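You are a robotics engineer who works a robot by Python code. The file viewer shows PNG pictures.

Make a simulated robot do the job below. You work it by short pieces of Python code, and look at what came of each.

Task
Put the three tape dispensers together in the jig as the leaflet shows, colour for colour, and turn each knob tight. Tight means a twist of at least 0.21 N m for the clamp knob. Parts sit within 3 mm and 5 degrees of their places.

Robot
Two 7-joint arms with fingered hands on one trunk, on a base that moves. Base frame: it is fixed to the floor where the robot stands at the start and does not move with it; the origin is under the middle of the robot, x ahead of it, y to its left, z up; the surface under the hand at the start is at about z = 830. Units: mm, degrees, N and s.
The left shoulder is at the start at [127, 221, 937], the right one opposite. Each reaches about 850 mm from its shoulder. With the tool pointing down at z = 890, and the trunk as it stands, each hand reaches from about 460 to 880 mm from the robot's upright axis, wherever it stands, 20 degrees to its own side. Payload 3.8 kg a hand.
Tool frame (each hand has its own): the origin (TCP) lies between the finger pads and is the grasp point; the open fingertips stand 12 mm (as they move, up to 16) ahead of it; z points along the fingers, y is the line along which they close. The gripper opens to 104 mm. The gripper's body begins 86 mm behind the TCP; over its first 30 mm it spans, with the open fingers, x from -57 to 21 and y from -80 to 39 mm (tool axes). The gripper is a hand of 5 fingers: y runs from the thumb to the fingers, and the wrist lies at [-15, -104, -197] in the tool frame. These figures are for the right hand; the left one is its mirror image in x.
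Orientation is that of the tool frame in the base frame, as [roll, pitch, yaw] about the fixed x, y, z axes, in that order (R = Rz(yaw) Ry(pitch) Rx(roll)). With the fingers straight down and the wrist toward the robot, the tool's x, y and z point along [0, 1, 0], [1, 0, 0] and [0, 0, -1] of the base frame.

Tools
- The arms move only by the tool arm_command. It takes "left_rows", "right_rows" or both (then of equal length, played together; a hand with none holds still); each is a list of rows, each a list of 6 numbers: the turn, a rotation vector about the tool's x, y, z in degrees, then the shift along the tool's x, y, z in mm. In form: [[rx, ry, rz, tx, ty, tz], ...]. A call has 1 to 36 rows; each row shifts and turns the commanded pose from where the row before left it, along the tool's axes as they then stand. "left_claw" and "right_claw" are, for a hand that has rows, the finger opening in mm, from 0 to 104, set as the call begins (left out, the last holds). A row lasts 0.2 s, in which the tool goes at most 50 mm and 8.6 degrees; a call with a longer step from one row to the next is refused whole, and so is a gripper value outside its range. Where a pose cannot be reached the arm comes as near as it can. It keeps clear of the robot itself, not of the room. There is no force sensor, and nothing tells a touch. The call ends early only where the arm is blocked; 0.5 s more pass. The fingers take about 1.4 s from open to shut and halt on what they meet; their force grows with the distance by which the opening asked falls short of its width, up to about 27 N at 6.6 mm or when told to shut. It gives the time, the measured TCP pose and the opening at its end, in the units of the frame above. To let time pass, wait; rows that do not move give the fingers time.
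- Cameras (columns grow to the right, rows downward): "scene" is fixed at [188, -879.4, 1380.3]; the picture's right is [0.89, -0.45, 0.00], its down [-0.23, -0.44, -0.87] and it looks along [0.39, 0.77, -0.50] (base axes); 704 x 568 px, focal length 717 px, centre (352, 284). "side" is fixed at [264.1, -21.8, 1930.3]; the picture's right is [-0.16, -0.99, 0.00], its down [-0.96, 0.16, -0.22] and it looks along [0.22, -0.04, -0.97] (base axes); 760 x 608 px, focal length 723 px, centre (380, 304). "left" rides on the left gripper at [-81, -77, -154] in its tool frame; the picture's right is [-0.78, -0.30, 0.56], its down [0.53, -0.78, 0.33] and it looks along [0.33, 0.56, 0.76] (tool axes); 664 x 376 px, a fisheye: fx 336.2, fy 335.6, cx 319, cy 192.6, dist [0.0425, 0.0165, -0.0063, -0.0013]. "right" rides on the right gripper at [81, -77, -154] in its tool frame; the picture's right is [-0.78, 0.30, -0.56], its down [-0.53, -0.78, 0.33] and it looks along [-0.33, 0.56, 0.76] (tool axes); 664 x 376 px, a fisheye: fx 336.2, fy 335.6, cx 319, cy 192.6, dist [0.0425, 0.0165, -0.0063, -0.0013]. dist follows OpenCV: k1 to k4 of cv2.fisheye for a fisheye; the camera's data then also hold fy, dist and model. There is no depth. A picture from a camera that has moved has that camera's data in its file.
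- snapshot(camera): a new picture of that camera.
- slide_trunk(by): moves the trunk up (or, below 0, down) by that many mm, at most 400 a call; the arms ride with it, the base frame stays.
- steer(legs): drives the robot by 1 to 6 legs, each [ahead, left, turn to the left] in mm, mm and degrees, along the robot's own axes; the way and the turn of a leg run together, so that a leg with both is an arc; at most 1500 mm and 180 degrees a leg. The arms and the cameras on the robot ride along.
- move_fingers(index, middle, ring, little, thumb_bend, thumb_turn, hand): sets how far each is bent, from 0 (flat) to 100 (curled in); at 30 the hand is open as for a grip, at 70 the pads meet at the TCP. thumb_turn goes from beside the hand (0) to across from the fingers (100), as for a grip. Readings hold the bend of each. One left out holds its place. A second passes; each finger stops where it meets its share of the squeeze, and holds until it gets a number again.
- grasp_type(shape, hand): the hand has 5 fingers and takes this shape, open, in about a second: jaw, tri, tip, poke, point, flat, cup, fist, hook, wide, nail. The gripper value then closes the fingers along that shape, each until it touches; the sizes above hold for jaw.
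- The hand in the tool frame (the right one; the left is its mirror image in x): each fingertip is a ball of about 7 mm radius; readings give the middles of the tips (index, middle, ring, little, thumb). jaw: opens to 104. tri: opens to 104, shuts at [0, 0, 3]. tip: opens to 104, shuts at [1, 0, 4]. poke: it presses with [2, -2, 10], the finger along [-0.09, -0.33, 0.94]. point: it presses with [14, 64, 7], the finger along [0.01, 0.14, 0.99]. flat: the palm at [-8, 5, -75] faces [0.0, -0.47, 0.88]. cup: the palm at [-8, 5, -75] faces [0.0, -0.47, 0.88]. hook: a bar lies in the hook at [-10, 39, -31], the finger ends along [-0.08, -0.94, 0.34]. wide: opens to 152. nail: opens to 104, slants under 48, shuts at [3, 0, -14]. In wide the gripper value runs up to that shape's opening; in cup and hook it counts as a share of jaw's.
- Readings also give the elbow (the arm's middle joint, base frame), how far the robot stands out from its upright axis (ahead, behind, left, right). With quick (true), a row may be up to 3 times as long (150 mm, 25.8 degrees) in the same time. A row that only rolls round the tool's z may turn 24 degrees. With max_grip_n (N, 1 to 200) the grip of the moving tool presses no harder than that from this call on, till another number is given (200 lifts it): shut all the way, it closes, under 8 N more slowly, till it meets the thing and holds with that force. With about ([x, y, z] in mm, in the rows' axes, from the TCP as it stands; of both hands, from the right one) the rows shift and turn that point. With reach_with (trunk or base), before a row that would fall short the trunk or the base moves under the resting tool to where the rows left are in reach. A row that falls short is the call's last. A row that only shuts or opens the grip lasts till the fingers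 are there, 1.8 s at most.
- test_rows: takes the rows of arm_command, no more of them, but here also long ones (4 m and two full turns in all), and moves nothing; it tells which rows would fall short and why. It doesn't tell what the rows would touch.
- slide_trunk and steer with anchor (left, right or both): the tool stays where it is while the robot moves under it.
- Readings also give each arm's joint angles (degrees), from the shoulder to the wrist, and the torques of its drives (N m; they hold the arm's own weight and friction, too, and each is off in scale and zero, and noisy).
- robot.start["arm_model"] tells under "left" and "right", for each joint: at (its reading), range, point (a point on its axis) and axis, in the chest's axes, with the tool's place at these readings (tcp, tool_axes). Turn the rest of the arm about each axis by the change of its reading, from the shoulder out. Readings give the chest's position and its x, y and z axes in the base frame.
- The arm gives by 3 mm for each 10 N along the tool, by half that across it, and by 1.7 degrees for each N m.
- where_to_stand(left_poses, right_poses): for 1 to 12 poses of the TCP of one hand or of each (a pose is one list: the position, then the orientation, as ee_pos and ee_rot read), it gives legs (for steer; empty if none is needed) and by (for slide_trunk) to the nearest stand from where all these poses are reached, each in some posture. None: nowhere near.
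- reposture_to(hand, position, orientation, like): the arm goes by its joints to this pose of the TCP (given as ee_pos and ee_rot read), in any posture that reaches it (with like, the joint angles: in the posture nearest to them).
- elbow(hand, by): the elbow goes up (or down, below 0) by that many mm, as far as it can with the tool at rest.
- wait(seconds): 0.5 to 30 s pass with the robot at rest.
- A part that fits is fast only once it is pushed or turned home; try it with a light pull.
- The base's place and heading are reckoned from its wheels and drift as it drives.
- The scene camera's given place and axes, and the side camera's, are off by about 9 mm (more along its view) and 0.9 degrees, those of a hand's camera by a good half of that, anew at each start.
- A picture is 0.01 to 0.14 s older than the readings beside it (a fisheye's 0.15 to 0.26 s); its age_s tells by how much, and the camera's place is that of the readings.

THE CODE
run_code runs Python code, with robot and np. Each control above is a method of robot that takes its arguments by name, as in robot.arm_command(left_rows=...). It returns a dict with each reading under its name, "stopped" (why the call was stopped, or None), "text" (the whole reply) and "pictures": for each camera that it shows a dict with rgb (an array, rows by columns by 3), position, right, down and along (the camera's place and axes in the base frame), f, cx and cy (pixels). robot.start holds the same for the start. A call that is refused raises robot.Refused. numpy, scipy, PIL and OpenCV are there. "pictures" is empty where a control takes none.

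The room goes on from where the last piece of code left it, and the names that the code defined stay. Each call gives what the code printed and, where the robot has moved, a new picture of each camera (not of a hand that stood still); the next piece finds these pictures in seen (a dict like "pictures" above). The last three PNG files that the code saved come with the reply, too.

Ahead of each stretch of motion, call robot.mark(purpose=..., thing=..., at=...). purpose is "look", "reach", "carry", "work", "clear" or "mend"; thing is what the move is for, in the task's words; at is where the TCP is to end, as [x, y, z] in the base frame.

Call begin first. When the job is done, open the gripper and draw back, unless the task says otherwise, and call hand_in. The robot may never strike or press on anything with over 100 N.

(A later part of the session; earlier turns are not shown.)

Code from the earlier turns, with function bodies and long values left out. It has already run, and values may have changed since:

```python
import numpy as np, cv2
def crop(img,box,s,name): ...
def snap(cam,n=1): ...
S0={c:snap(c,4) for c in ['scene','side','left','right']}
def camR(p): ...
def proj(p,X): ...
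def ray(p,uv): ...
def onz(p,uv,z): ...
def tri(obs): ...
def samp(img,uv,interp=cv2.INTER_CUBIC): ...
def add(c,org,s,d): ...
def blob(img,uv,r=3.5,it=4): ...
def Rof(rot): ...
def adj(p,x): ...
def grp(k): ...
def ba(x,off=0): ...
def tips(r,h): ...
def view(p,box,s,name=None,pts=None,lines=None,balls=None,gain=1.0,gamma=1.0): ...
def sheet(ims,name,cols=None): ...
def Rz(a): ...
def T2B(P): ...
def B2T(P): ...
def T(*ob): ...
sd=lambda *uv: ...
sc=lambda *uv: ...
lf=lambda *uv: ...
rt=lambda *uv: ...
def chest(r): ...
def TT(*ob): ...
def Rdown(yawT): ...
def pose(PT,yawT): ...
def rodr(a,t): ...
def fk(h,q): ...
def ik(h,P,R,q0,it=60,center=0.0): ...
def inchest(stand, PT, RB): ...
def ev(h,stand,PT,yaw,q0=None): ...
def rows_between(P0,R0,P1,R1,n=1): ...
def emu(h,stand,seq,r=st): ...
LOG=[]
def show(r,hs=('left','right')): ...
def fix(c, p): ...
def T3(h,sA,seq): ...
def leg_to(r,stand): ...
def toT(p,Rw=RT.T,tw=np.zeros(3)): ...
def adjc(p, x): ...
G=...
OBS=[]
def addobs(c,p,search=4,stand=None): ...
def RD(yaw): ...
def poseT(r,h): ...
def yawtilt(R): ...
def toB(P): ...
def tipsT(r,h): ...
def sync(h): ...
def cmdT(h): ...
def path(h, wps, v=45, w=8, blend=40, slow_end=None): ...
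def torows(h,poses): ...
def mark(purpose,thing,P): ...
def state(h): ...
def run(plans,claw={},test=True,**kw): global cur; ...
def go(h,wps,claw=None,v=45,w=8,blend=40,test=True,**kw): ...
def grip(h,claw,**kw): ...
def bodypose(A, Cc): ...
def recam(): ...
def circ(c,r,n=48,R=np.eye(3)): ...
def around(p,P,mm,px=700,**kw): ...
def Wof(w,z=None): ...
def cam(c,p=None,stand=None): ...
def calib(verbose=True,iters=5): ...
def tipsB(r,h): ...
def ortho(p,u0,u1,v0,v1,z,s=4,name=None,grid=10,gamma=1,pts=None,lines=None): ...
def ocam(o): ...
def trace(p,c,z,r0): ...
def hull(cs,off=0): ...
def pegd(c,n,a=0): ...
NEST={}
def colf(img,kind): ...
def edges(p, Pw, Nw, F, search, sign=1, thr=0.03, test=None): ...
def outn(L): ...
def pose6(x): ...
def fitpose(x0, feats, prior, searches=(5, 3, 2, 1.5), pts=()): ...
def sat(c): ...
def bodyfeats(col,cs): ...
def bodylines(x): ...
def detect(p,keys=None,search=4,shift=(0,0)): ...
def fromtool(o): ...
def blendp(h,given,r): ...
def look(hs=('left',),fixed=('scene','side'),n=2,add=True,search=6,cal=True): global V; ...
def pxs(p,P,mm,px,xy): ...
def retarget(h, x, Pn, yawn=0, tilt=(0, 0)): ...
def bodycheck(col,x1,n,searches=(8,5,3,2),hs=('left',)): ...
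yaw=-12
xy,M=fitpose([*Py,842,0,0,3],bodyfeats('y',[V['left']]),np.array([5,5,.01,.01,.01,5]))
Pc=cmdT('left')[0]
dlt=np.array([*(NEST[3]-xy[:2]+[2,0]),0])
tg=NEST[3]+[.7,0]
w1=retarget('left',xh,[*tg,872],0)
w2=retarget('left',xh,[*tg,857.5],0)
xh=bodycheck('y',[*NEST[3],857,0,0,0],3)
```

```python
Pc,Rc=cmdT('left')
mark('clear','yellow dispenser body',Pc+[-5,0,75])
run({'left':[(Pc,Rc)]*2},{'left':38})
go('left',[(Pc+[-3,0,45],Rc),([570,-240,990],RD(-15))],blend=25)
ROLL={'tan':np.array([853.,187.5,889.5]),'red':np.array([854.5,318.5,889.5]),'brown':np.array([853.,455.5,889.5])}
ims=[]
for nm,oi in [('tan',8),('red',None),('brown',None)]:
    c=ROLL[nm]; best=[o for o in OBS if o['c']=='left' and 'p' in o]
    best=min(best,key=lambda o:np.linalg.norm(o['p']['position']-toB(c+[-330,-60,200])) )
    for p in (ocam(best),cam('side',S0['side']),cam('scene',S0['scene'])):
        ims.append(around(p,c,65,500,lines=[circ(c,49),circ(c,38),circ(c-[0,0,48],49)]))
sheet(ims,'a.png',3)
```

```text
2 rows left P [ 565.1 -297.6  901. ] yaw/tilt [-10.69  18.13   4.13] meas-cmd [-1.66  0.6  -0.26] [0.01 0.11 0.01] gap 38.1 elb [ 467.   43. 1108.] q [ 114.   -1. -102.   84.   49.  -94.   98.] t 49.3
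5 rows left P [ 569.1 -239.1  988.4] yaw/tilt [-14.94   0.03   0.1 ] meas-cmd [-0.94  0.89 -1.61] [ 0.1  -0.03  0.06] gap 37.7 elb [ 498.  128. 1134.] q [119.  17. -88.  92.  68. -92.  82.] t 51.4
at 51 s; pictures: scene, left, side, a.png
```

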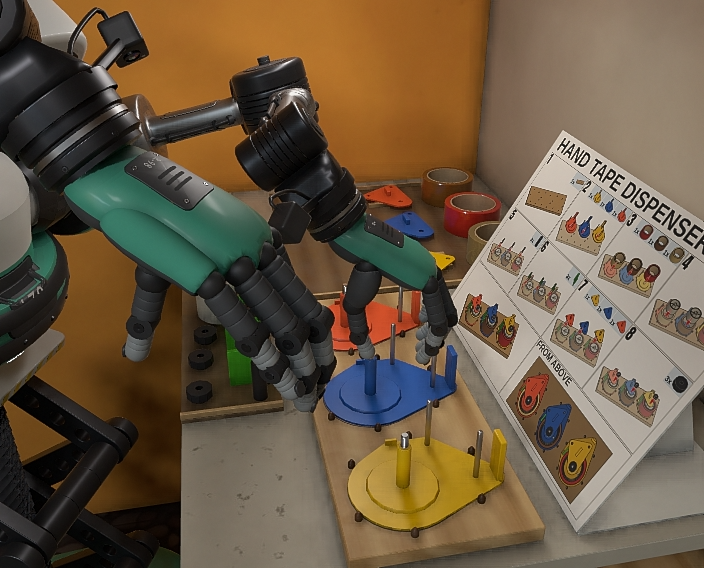

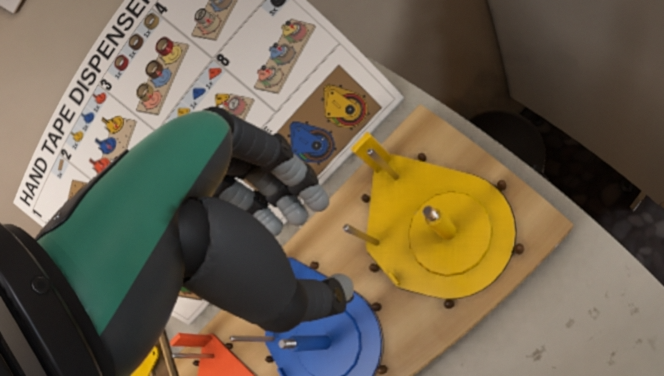

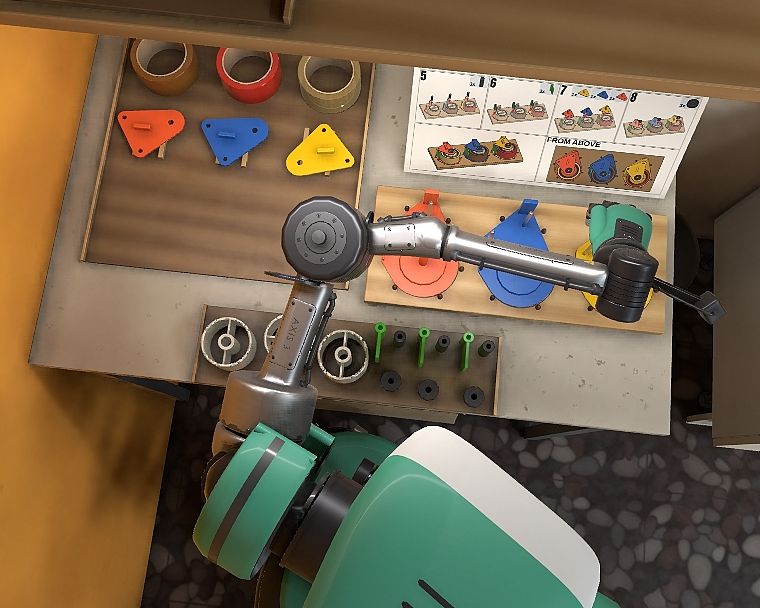

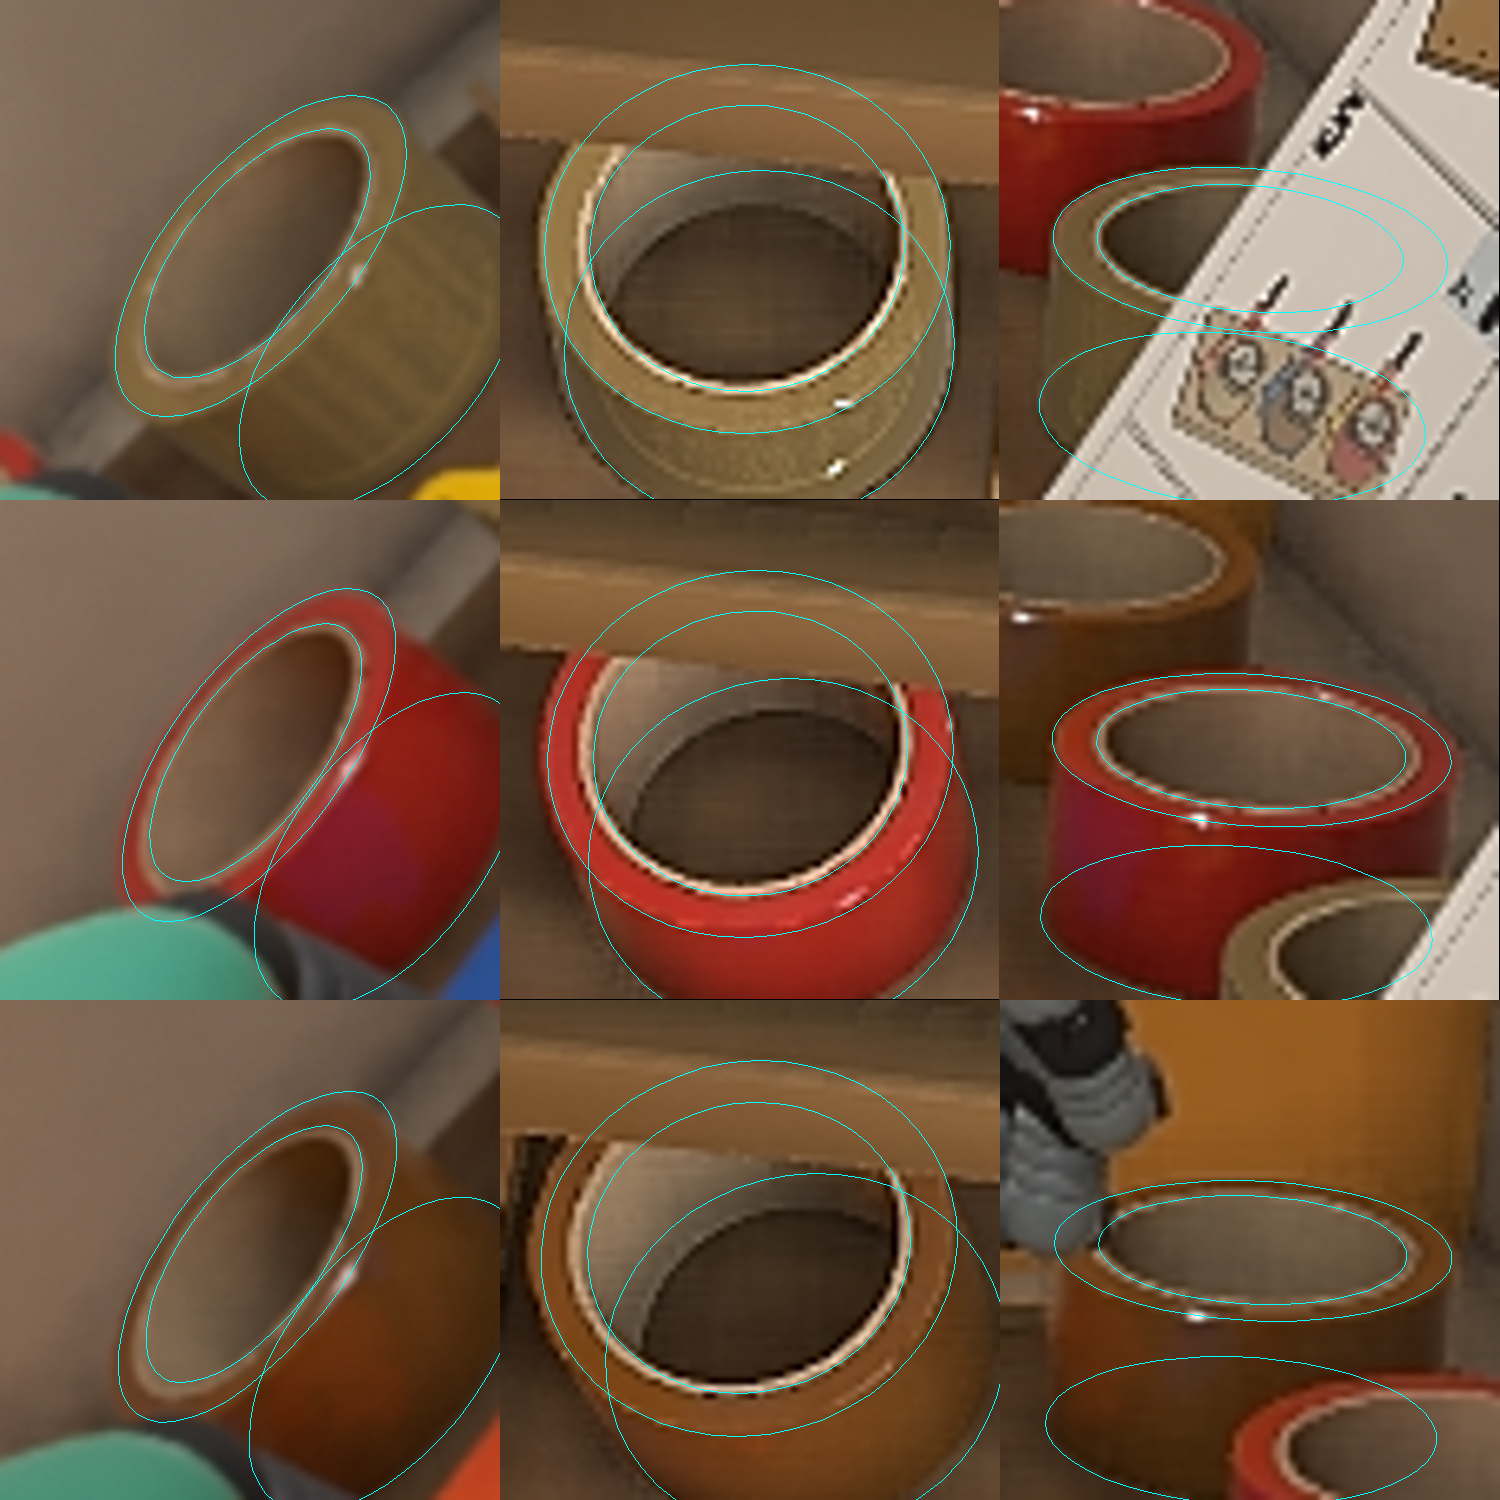

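```python
def ridge(p,Pw,Nw,F,search,sgn=1,thr=.03,half=2.0,test=None):
    uv=proj(p,Pw); Tw=np.cross(Nw[1],Nw[0]); tt=proj(p,Pw+.1*Tw)-uv; nn=np.stack([tt[:,1],-tt[:,0]],1); nn/=np.linalg.norm(nn,axis=1)[:,None]+1e-9
    k=int(round(half*4)); a=np.arange(-search-half-.75,search+half+.76,.25); v=sgn*samp(F.astype(np.float32),uv[:,None]+a[None,:,None]*nn[:,None])
    g=v[:,k:-k]-np.maximum(v[:,:-2*k],v[:,2*k:])*.5-(v[:,:-2*k]+v[:,2*k:])*.25; aa=a[k:-k]
    i=g[:,3:-3].argmax(1)+3; ok=(g[np.arange(len(g)),i]>thr)&(i>3)&(i<g.shape[1]-4)
    off=np.array([(aa[j-3:j+4]*np.maximum(gg[j-3:j+4]-.5*gg[j],0)).sum()/(np.maximum(gg[j-3:j+4]-.5*gg[j],0).sum()+1e-9) for gg,j in zip(g,i)])
    e=uv+off[:,None]*nn; Hh,Ww=F.shape; ok&=(e[:,0]>3)&(e[:,1]>3)&(e[:,0]<Ww-3)&(e[:,1]<Hh-3)
    if test is not None: ok&=test(samp(p['rgb'],e[None])[0].astype(float))
    return e,nn,ok
_edges=edges
def edges(p,Pw,Nw,F,search,sign=1,thr=.03,test=None):
    if isinstance(sign,tuple): return ridge(p,Pw,Nw,F,search,sign[0],thr,sign[1],test)
    return _edges(p,Pw,Nw,F,search,sign,thr,test)
def gray(p): return p['rgb'].astype(np.float32).mean(2)/255
def ringf(p,r,z,sign,thr,sg=.5,test=None,F=None,n=90):
    L=circ([0,0,z],r,n)[:-1]; return (p,L,(L-[0,0,z])/r,gray(p) if F is None else F,sign,thr,test,sg)
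RC=39.2
def rollfeats(cs):
    def feats(x):
        return [ringf(p,RC,0,(1,max(2,2.6*p['f']/np.linalg.norm(x[:3]-p['position']))),.025,F=p['rgb'][...,1:].mean(2)/255,test=lambda c:(c[:,0]>c[:,2]+8)&(c[:,0]>c[:,1])) for p in cs]
    return feats
def rolllines(x):
    P,R=pose6(x); return [L@R.T+P for L in (circ([0,0,0],RC),circ([0,0,0],49.5),circ([0,0,-48],49.5))]
for nm in ROLL:
    c=ROLL[nm]; best=min([o for o in OBS if o['c']=='left' and 'p' in o],key=lambda o:np.linalg.norm(o['p']['position']-toB(c+[-330,-60,200])))
    x,_=fitpose([*c,0,0,0],rollfeats([ocam(best),cam('side',S0['side']),cam('scene',S0['scene'])]),np.array([5,5,3,.01,.01,.01]),searches=(3,2,1.5)); ROLL[nm]=x[:3]
yaw=-10; Pg=ROLL['tan']+[0,0,-5]
mark('reach','tan tape roll',Pg)
cur=robot.grasp_type(shape='wide',hand='left'); LOG.append(cur); print(cur['left_fingertips'],cur['left_finger_gap'])
go('left',[([620,130,985],yaw),([Pg[0]-30,Pg[1],950],yaw),(Pg+[0,0,35],yaw)],claw=120,blend=[90,20])
print(cur['left_fingertips'])
look()
xo,M=fitpose([*ROLL['tan'],0,0,0],rollfeats([V['left']]),np.array([5,5,.01,.01,.01,.01]),searches=(5,3,2))
sheet([around(V['left'],xo[:3],85,800,lines=rolllines(xo),balls=tipsT(cur,'left')),around(V['scene'],xo[:3]+[-20,0,30],100,800,lines=rolllines(xo),balls=tipsT(cur,'left'))],'a.png')
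```

```text
fit [854.72 188.63 888.56   0.     0.    -0.  ] sd [0.19 0.11 0.16 0.01 0.01 0.01] n [82, 60, 50] med 0.26
fit [857.12 320.32 888.44  -0.     0.    -0.  ] sd [0.17 0.13 0.15 0.01 0.01 0.01] n [90, 68, 88] med 0.42
fit [855.16 458.38 888.14  -0.     0.     0.  ] sd [0.22 0.14 0.18 0.01 0.01 0.01] n [90, 64, 85] med 0.52
[[-6.0, 82.3, -14.2], [11.1, 81.9, -12.4], [27.3, 81.3, -14.8], [45.3, 70.9, -29.8], [-0.5, -82.2, -13.0]] 149.8
15 rows left P [854.  187.9 917.7] yaw/tilt [-10.04  -0.1    0.02] meas-cmd [-0.75 -0.69 -0.87] [ 0.02  0.1  -0.04] gap 118.8 elb [ 457.  362. 1072.] q [106.  66. -85.  72.  75. -62.  23.] t 56.5
[[-5.6, 65.4, -0.9], [10.5, 67.0, -0.1], [27.4, 68.3, -5.1], [42.3, 65.3, -25.0], [0.5, -67.5, -3.1]]
fit [856.4  189.1  888.56   0.    -0.     0.  ] sd [0.1  0.1  0.01 0.01 0.01 0.01] n [70] med 0.83
at 56 s; pictures: scene, left, side, a.png
```

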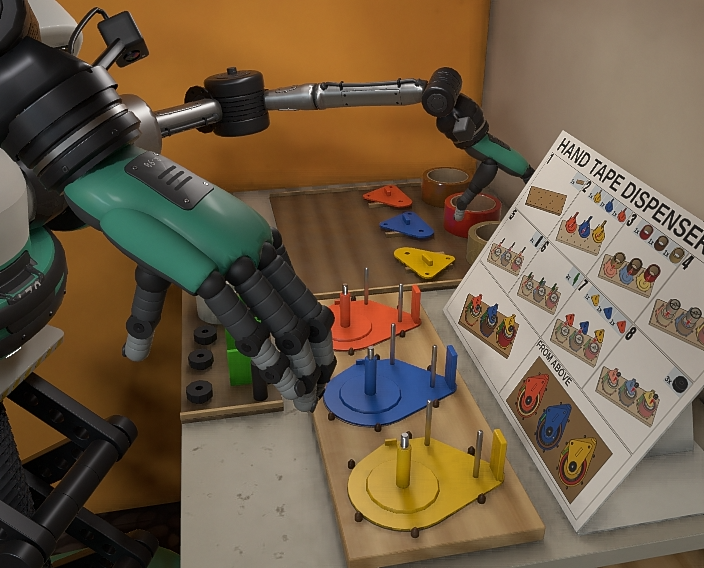

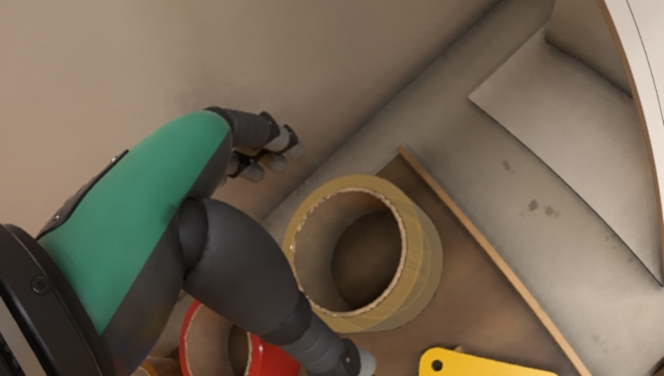

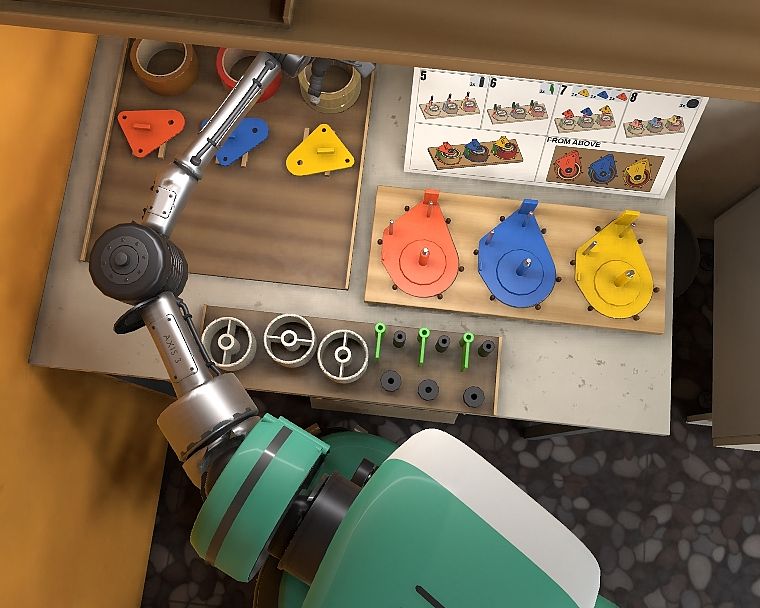

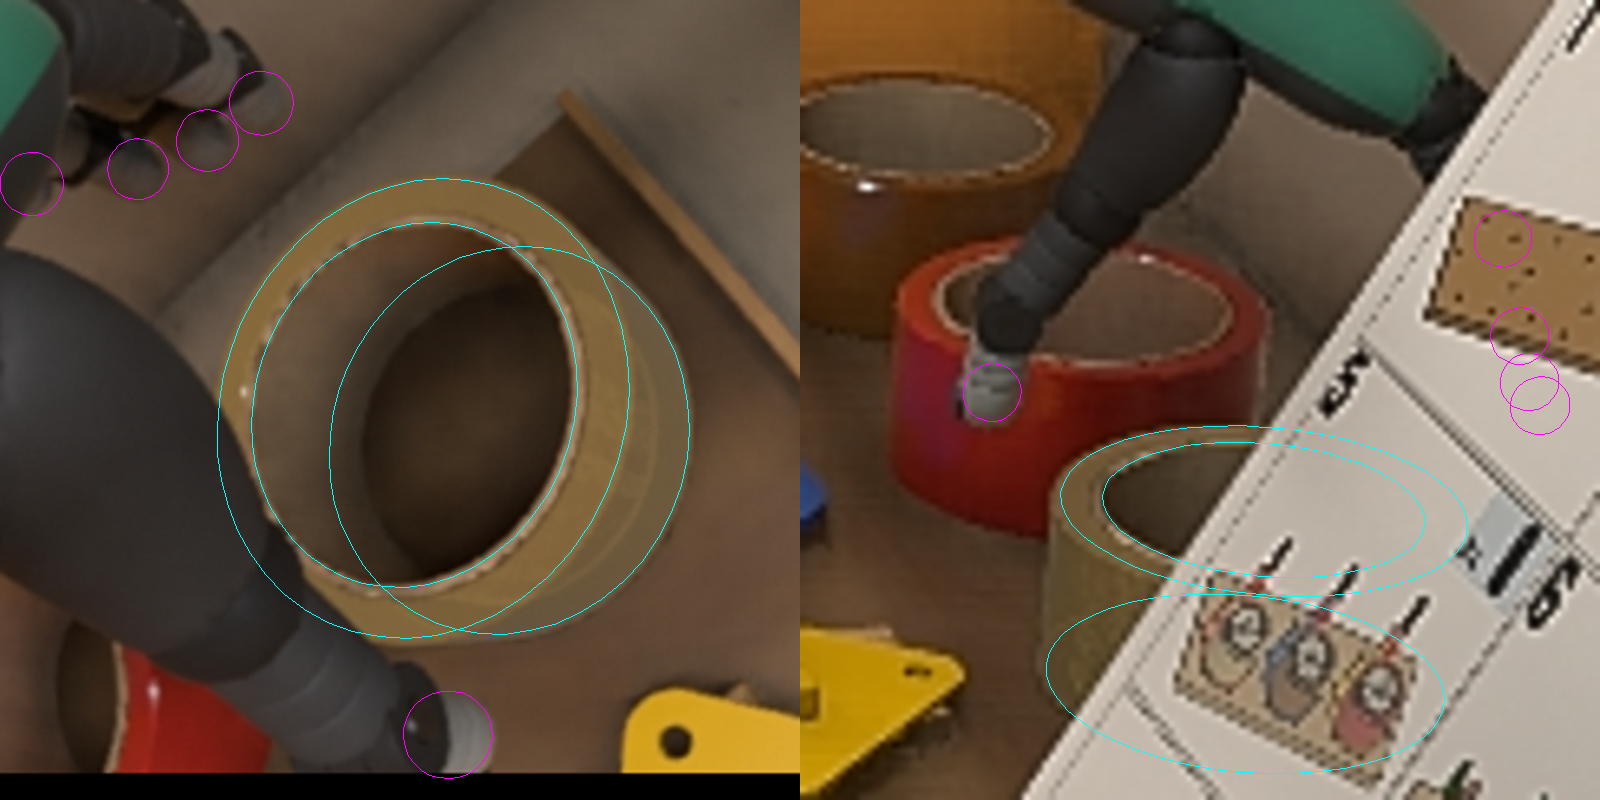

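```python
xo,M=fitpose([*ROLL['tan'],0,0,0],rollfeats([V['left']]),np.array([5,5,5,.01,.01,.01]),searches=(5,3,2))
P,R=poseT(cur,'left'); Pc=cmdT('left')[0]; print('roll-TCP',xo[:3]-P,'roll-cmd',xo[:3]-Pc)
around(V['left'],xo[:3],70,900,lines=rolllines(xo)).save('a.png')
tg=(xo[:3]+ROLL['tan'])/2
Pg=tg+Rz(yaw)@[0.5,-2,0]+[0,0,-5.5]; print(Pg)
mark('reach','tan tape roll',Pg)
go('left',[(Pg,yaw)],v=20)
grip('left',88)
```

```text
fit [855.49 188.52 891.16  -0.    -0.     0.  ] sd [0.16 0.11 0.34 0.01 0.01 0.01] n [81] med 0.63
roll-TCP [  1.51   0.58 -26.53] roll-cmd [  0.76  -0.11 -27.39]
[855.25 186.52 884.36]
3 rows left P [855.1 187.  882.3] yaw/tilt [-10.04  -0.2    0.03] meas-cmd [-0.18  0.48 -2.07] [ 0.03  0.2  -0.04] gap 118.8 elb [ 454.  364. 1068.] q [108.  66. -92.  73.  76. -57.  25.] t 57.4
1 rows left P [856.5 186.  884.7] yaw/tilt [-10.04  -0.38   0.17] meas-cmd [ 1.23 -0.47  0.33] [ 0.17  0.38 -0.04] gap 94.5 elb [ 457.  361. 1064.] q [108.  66. -92.  73.  76. -58.  25.] t 58.7
tips [[-6.9, 55.8, 4.1], [11.2, 54.4, 3.7], [27.8, 52.4, -0.4], [43.4, 50.0, -15.9], [1.2, -53.5, 3.3]] bend [33.0, 33.0, 36.0, 38.0, 31.0, 98.0]
at 59 s; pictures: scene, left, side, a.png
```

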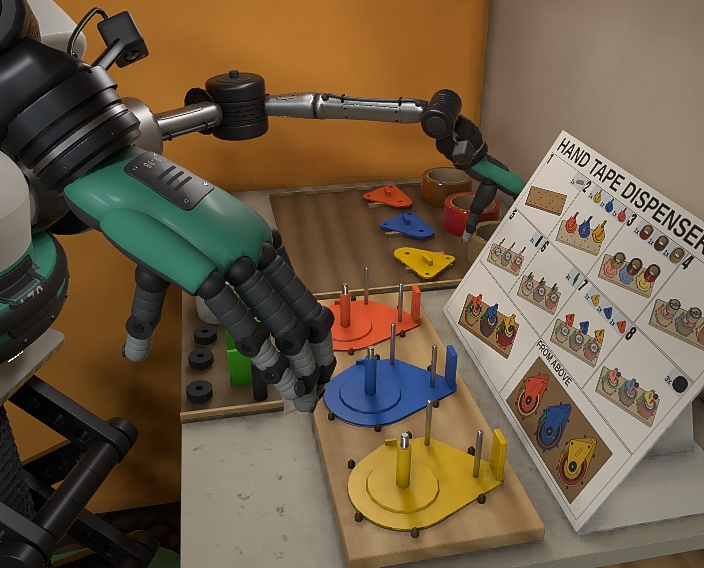

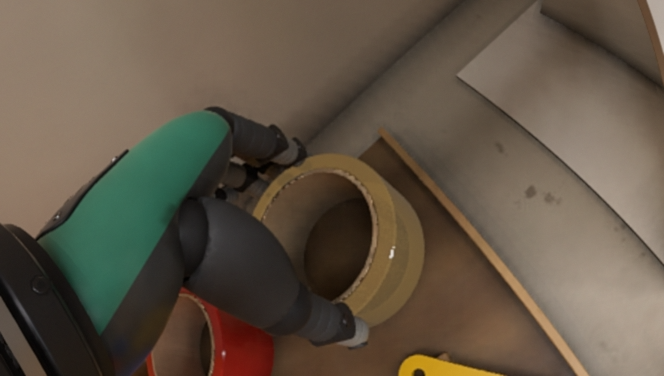

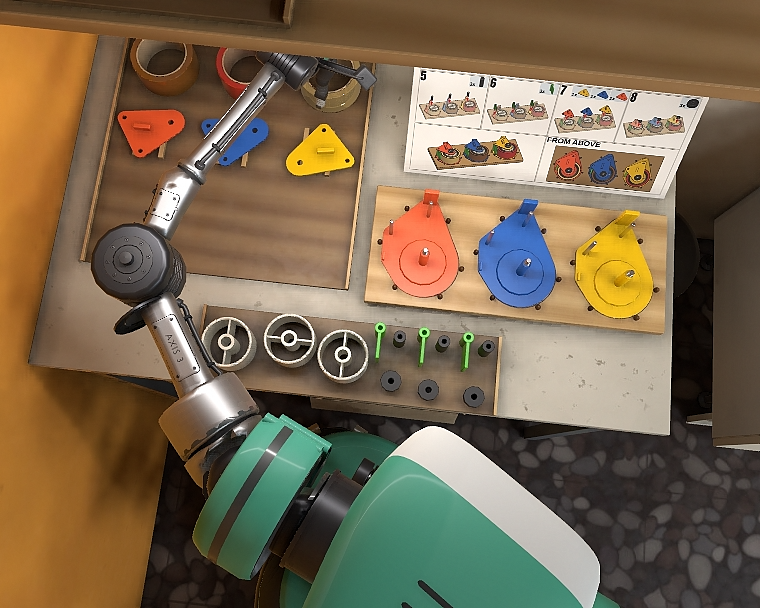

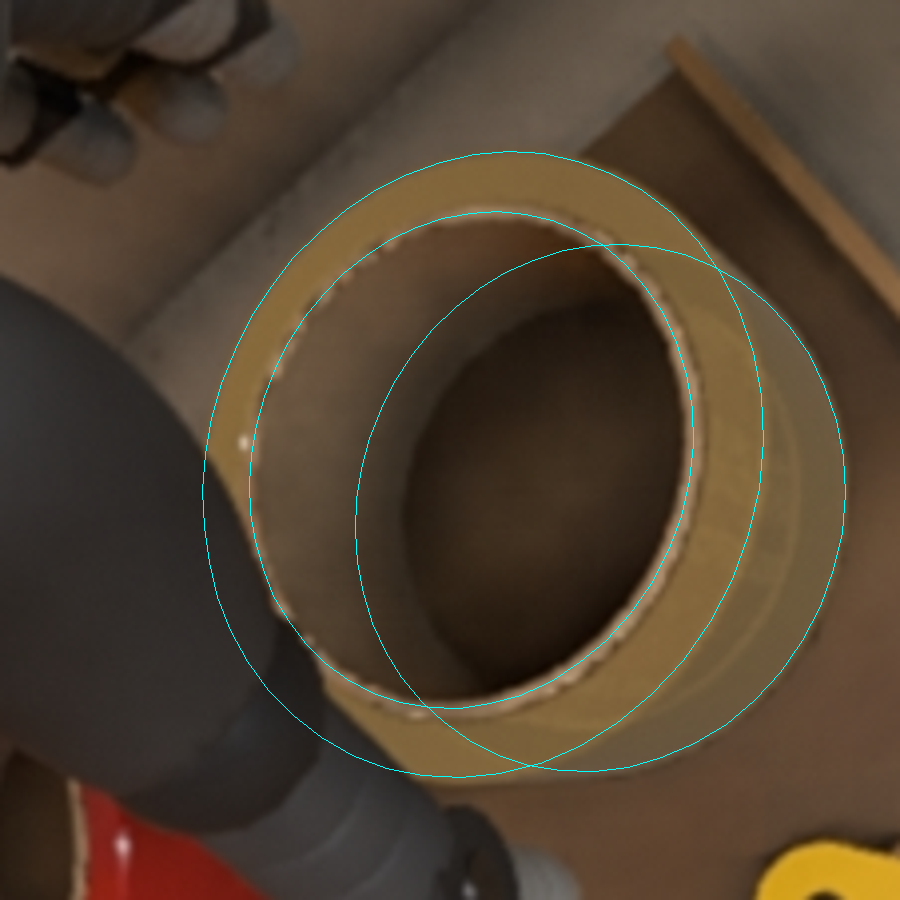

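```python
look(add=False,cal=False,fixed=())
xo,M=fitpose([*ROLL['tan'],0,0,0],rollfeats([V['left']]),np.array([5,5,5,2,2,.01]),searches=(5,3,2))
Pc,Rc=cmdT('left'); inh=Rc.T@(xo[:3]-Pc); print('in hand',inh)
def tcpfor(Pobj,yaw,inh): return np.array(Pobj,float)-RD(yaw)@inh
Ph=tcpfor([*NEST[1],908+12],-55,inh)
mark('carry','tan tape roll',Ph-[0,0,12])
go('left',[(Pc+[0,0,50],-10),([690,160,985],-25),(Ph+[0,0,78],-55),(Ph,-55)],blend=[25,80,22],v=[35,45,45,25])
def rollcheck(n,x1,h='left'):
    look((h,))
    x,M=fitpose(x1,rollfeats([V[h],V['scene'],V['side']]),np.array([5,5,5,3,3,.01]),searches=(6,3,2))
    pg=[G['X'][f'p{n}{k}'] for k in 'abcdef']; L=rolllines(x)+[np.array([[*NEST[n],911],[*NEST[n],925]]),circ([*NEST[n],925],3.5)]
    sheet([around(V[h],x[:3]-[0,0,15],80,800,lines=L,pts=pg),around(V['scene'],x[:3]-[0,0,15],90,800,lines=L,pts=pg)],'a.png')
    b=pose6(x)[0]+pose6(x)[1]@[0,0,-48]; print('bottom centre',b,'off',b[:2]-NEST[n]); return x
xo=rollcheck(1,[*NEST[1],920,0,0,0])
```

```text
fit [858.95 188.47 887.3   -5.58   0.36  -0.  ] sd [1.89 0.54 2.62 0.72 1.24 0.01] n [30] med 0.89
in hand [ 2.57  3.3  -2.94]
14 rows left P [561.    9.5 915.6] yaw/tilt [-54.74  -0.24  -0.17] meas-cmd [-0.08  0.37 -1.46] [-0.17  0.25  0.26] gap 95.7 elb [ 406.  413. 1073.] q [109.  80. -87. 132.  82. -62.  25.] t 62.1
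obs left 17 median px err [0.55 0.46]
rms 0.8 E [-1.1   5.53  5.32 -0.59  0.16 -0.3 ] [-0.21 -2.25  0.44  0.36  0.3  -0.14] z 5.19 W [ 1.91 -0.43 -0.13] sd 1.1497795477694834 [0.8  1.11 0.09] last n [-0.16 -0.32  0.94  0.02  0.02  0.01]
fit [565.48  10.83 917.47  -3.99  -3.29   0.  ] sd [0.12 0.1  0.18 0.3  0.31 0.01] n [46, 60, 47] med 0.54
bottom centre [568.23   7.5  869.67] off [ 3.2  -0.43]
at 62 s; pictures: scene, left, side, a.png
```

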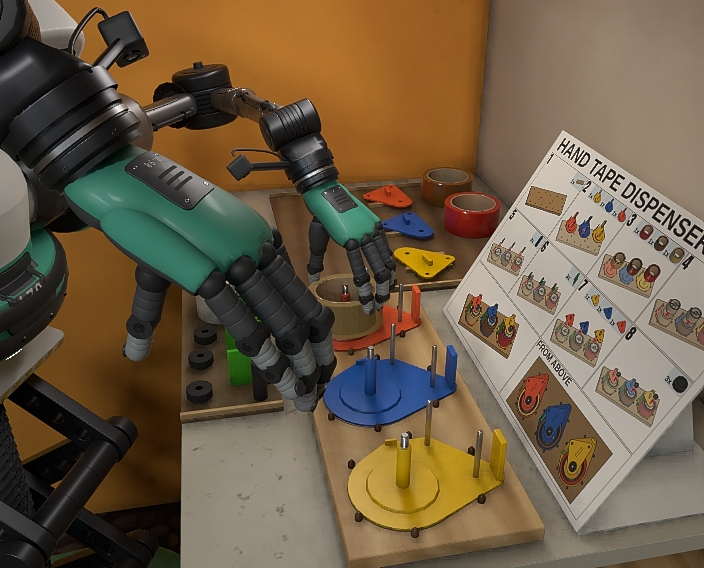

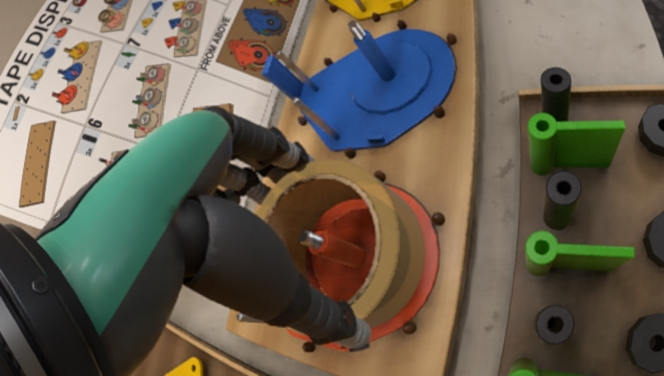

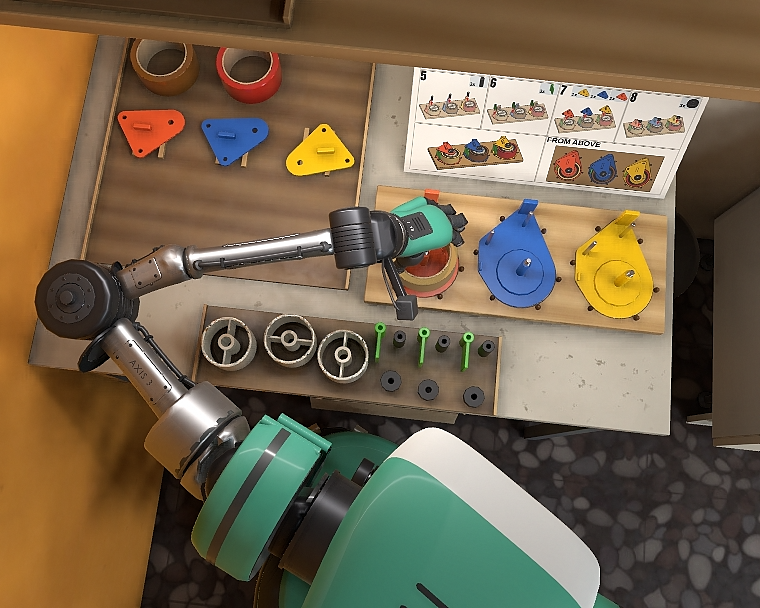

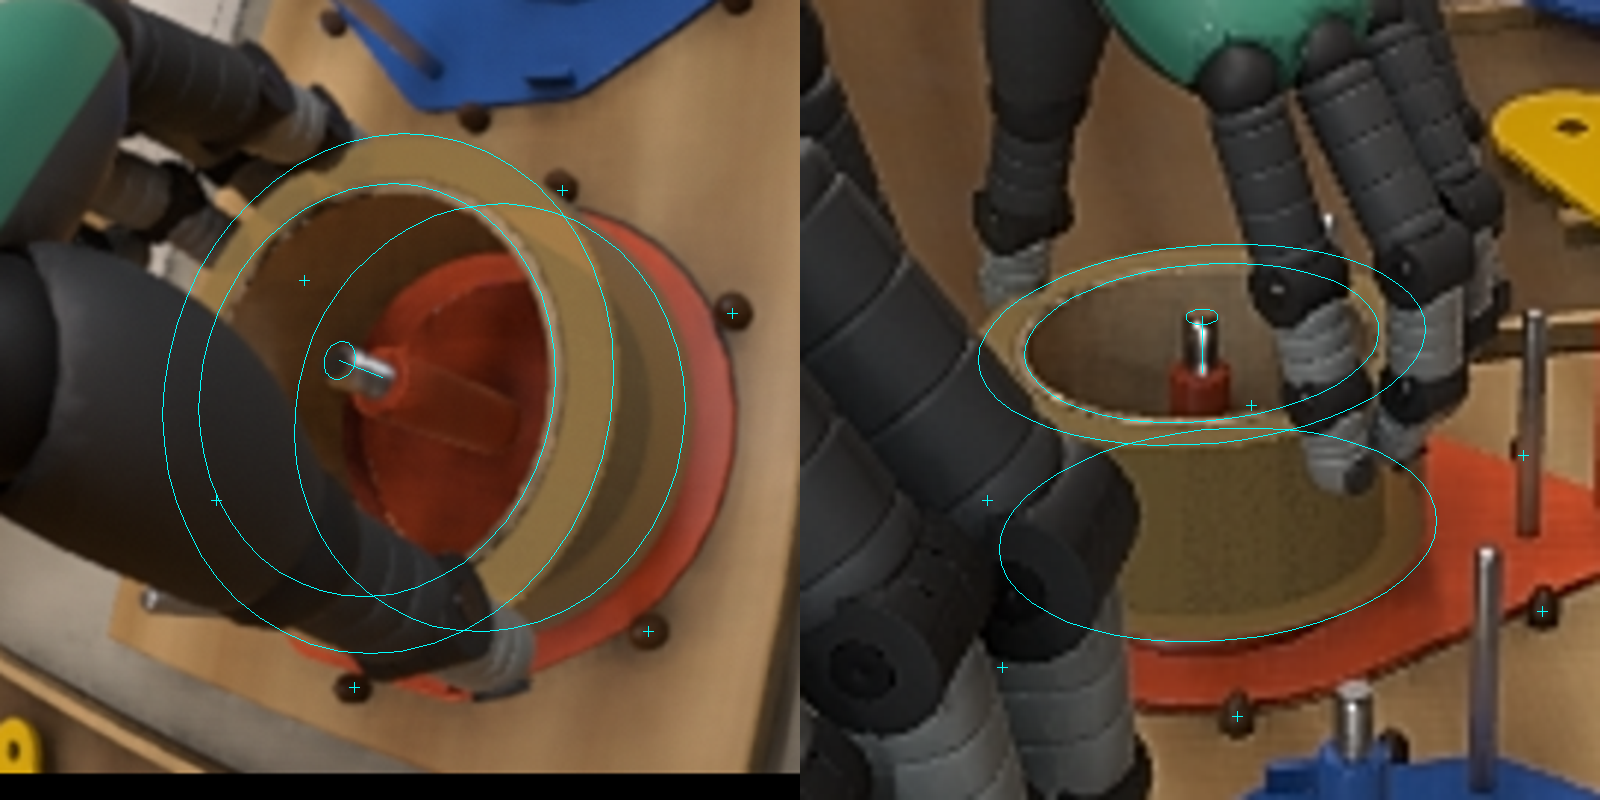

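```python
w1=retarget('left',xo,[*NEST[1],915],0); w2=retarget('left',xo,[*NEST[1],907],0)
mark('carry','tan tape roll',w2[0])
go('left',[w1,w2],v=[8,5],w=5,blend=1)
xo=rollcheck(1,[*NEST[1],908,0,0,0])
```

```text
4 rows left P [561.    5.8 907.8] yaw/tilt [-54.88  -2.98   3.89] meas-cmd [ 0.54 -0.23  1.08] [-0.09 -0.31  0.14] gap 95.7 elb [ 423.  400. 1074.] q [109.  76. -87. 129.  83. -66.  25.] t 63.2
obs left 15 median px err [ 0.35 -0.79]
rms 0.83 E [-1.31  5.67  5.22 -0.59  0.18 -0.3 ] [-0.35 -2.32  0.17  0.35  0.3  -0.14] z 4.97 W [ 2.08 -0.57 -0.13] sd 1.144759351309874 [0.76 1.09 0.09] last n [-0.53  0.34  1.23 -0.01  0.19  0.01]
fit [565.69   8.35 908.41   0.71  -1.9   -0.  ] sd [0.14 0.1  0.23 0.36 0.41 0.01] n [44, 49, 33] med 0.6
bottom centre [567.28   8.95 860.44] off [2.26 1.03]
at 63 s; pictures: scene, left, side, a.png
```

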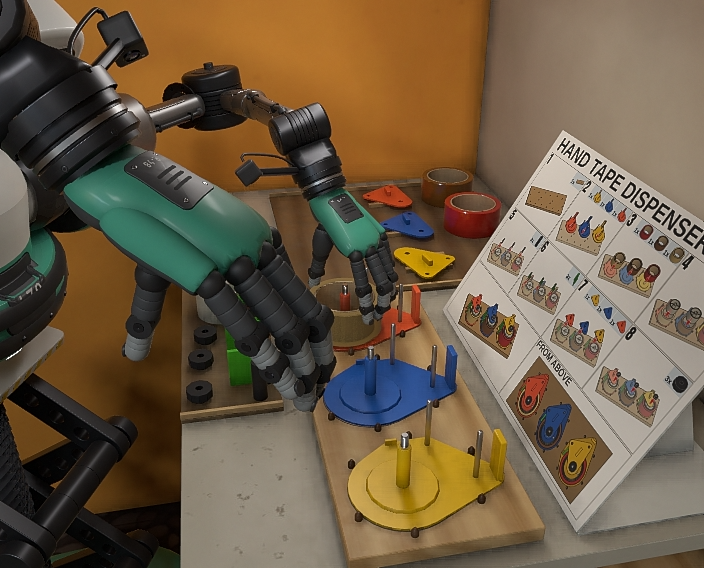

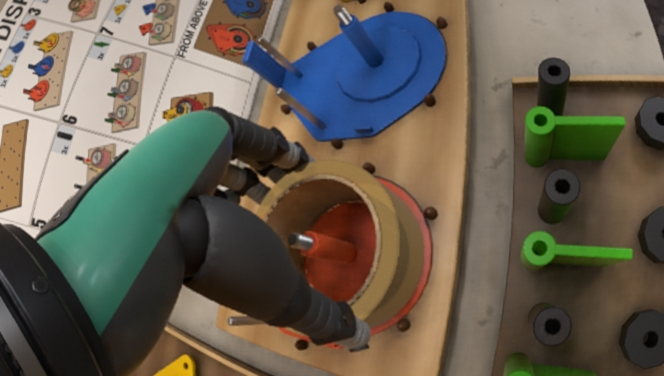

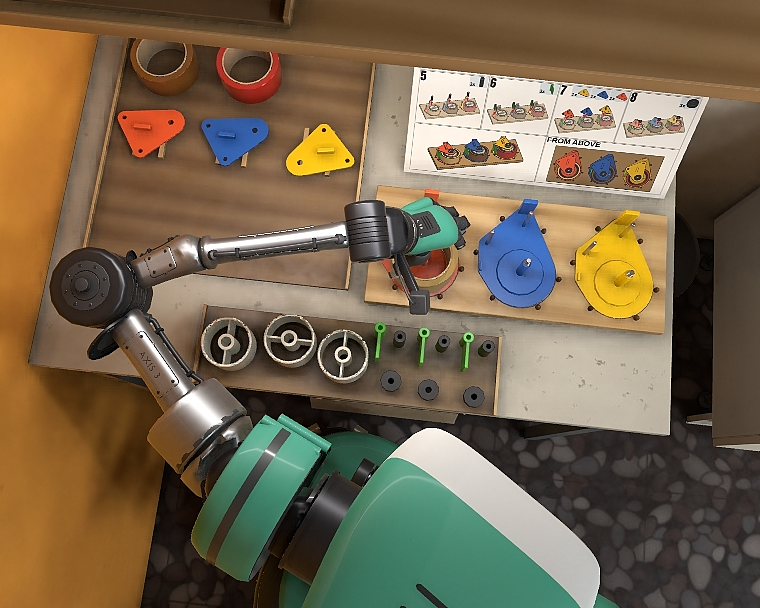

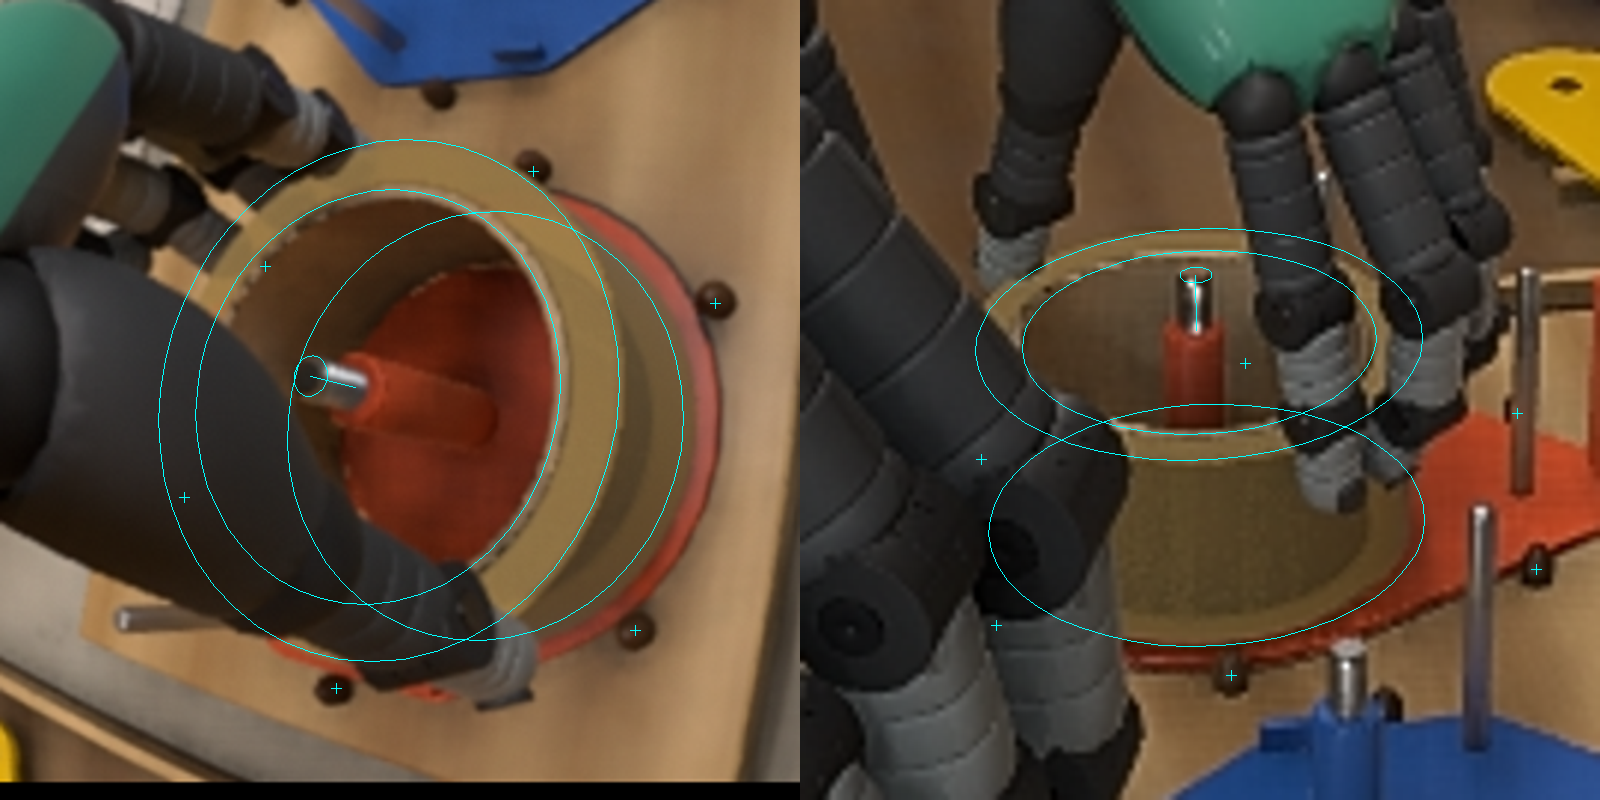

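```python
RC=39.6
Pc,Rc=cmdT('left')
mark('clear','tan tape roll',Pc+[0,0,50])
run({'left':[(Pc+[0,0,-.5],Rc)]*2},{'left':110})
yaw=8; Pg=ROLL['brown']+[0,0,-5]
mark('reach','brown tape roll',Pg)
go('left',[(Pc+[0,0,55],Rc),([700,230,965],-15),(Pg+[-25,-20,60],yaw),(Pg+[0,0,35],yaw)],claw=118,blend=[22,90,20])
look()
x1,M=fitpose([*NEST[1],908,0,0,0],rollfeats([V['scene'],V['side']]),np.array([5,5,5,3,3,.01]),searches=(4,3,2)); print('tan off',x1[:2]-NEST[1])
xo,M=fitpose([*ROLL['brown'],0,0,0],rollfeats([V['left']]),np.array([5,5,5,.01,.01,.01]),searches=(6,3,2)); print(ROLL['brown'])
sheet([around(V['left'],xo[:3],85,600,lines=rolllines(xo),balls=tipsT(cur,'left')),around(V['scene'],x1[:3]-[0,0,15],75,600,lines=rolllines(x1)),around(V['side'],x1[:3]-[0,0,15],75,600,lines=rolllines(x1)),around(V['side'],x1[:3]-[0,0,15],75,600)],'a.png',2)
```

```text
2 rows left P [559.8   5.7 905. ] yaw/tilt [-54.89  -3.18   3.99] meas-cmd [-0.82 -0.2  -1.02] [ 0.02 -0.12  0.14] gap 108.3 elb [ 425.  399. 1074.] q [109.  76. -87. 129.  83. -66.  25.] t 64.7
15 rows left P [855.3 458.3 916.5] yaw/tilt [ 8.14 -0.31  0.06] meas-cmd [ 0.1  -0.08 -1.66] [0.06 0.31 0.14] gap 114.4 elb [ 423.  398. 1078.] q [114.  75. -94.  45.  86. -59.   2.] t 68.4
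fit [564.39   9.74 907.21  -0.56   1.     0.  ] sd [0.15 0.21 0.18 0.24 0.34 0.01] n [87, 70] med 0.51
tan off [-0.63  1.82]
fit [856.48 460.56 886.42  -0.     0.    -0.  ] sd [0.12 0.12 0.29 0.01 0.01 0.01] n [83] med 0.59
[855.16 458.38 888.14]
at 68 s; pictures: scene, left, side, a.png
```

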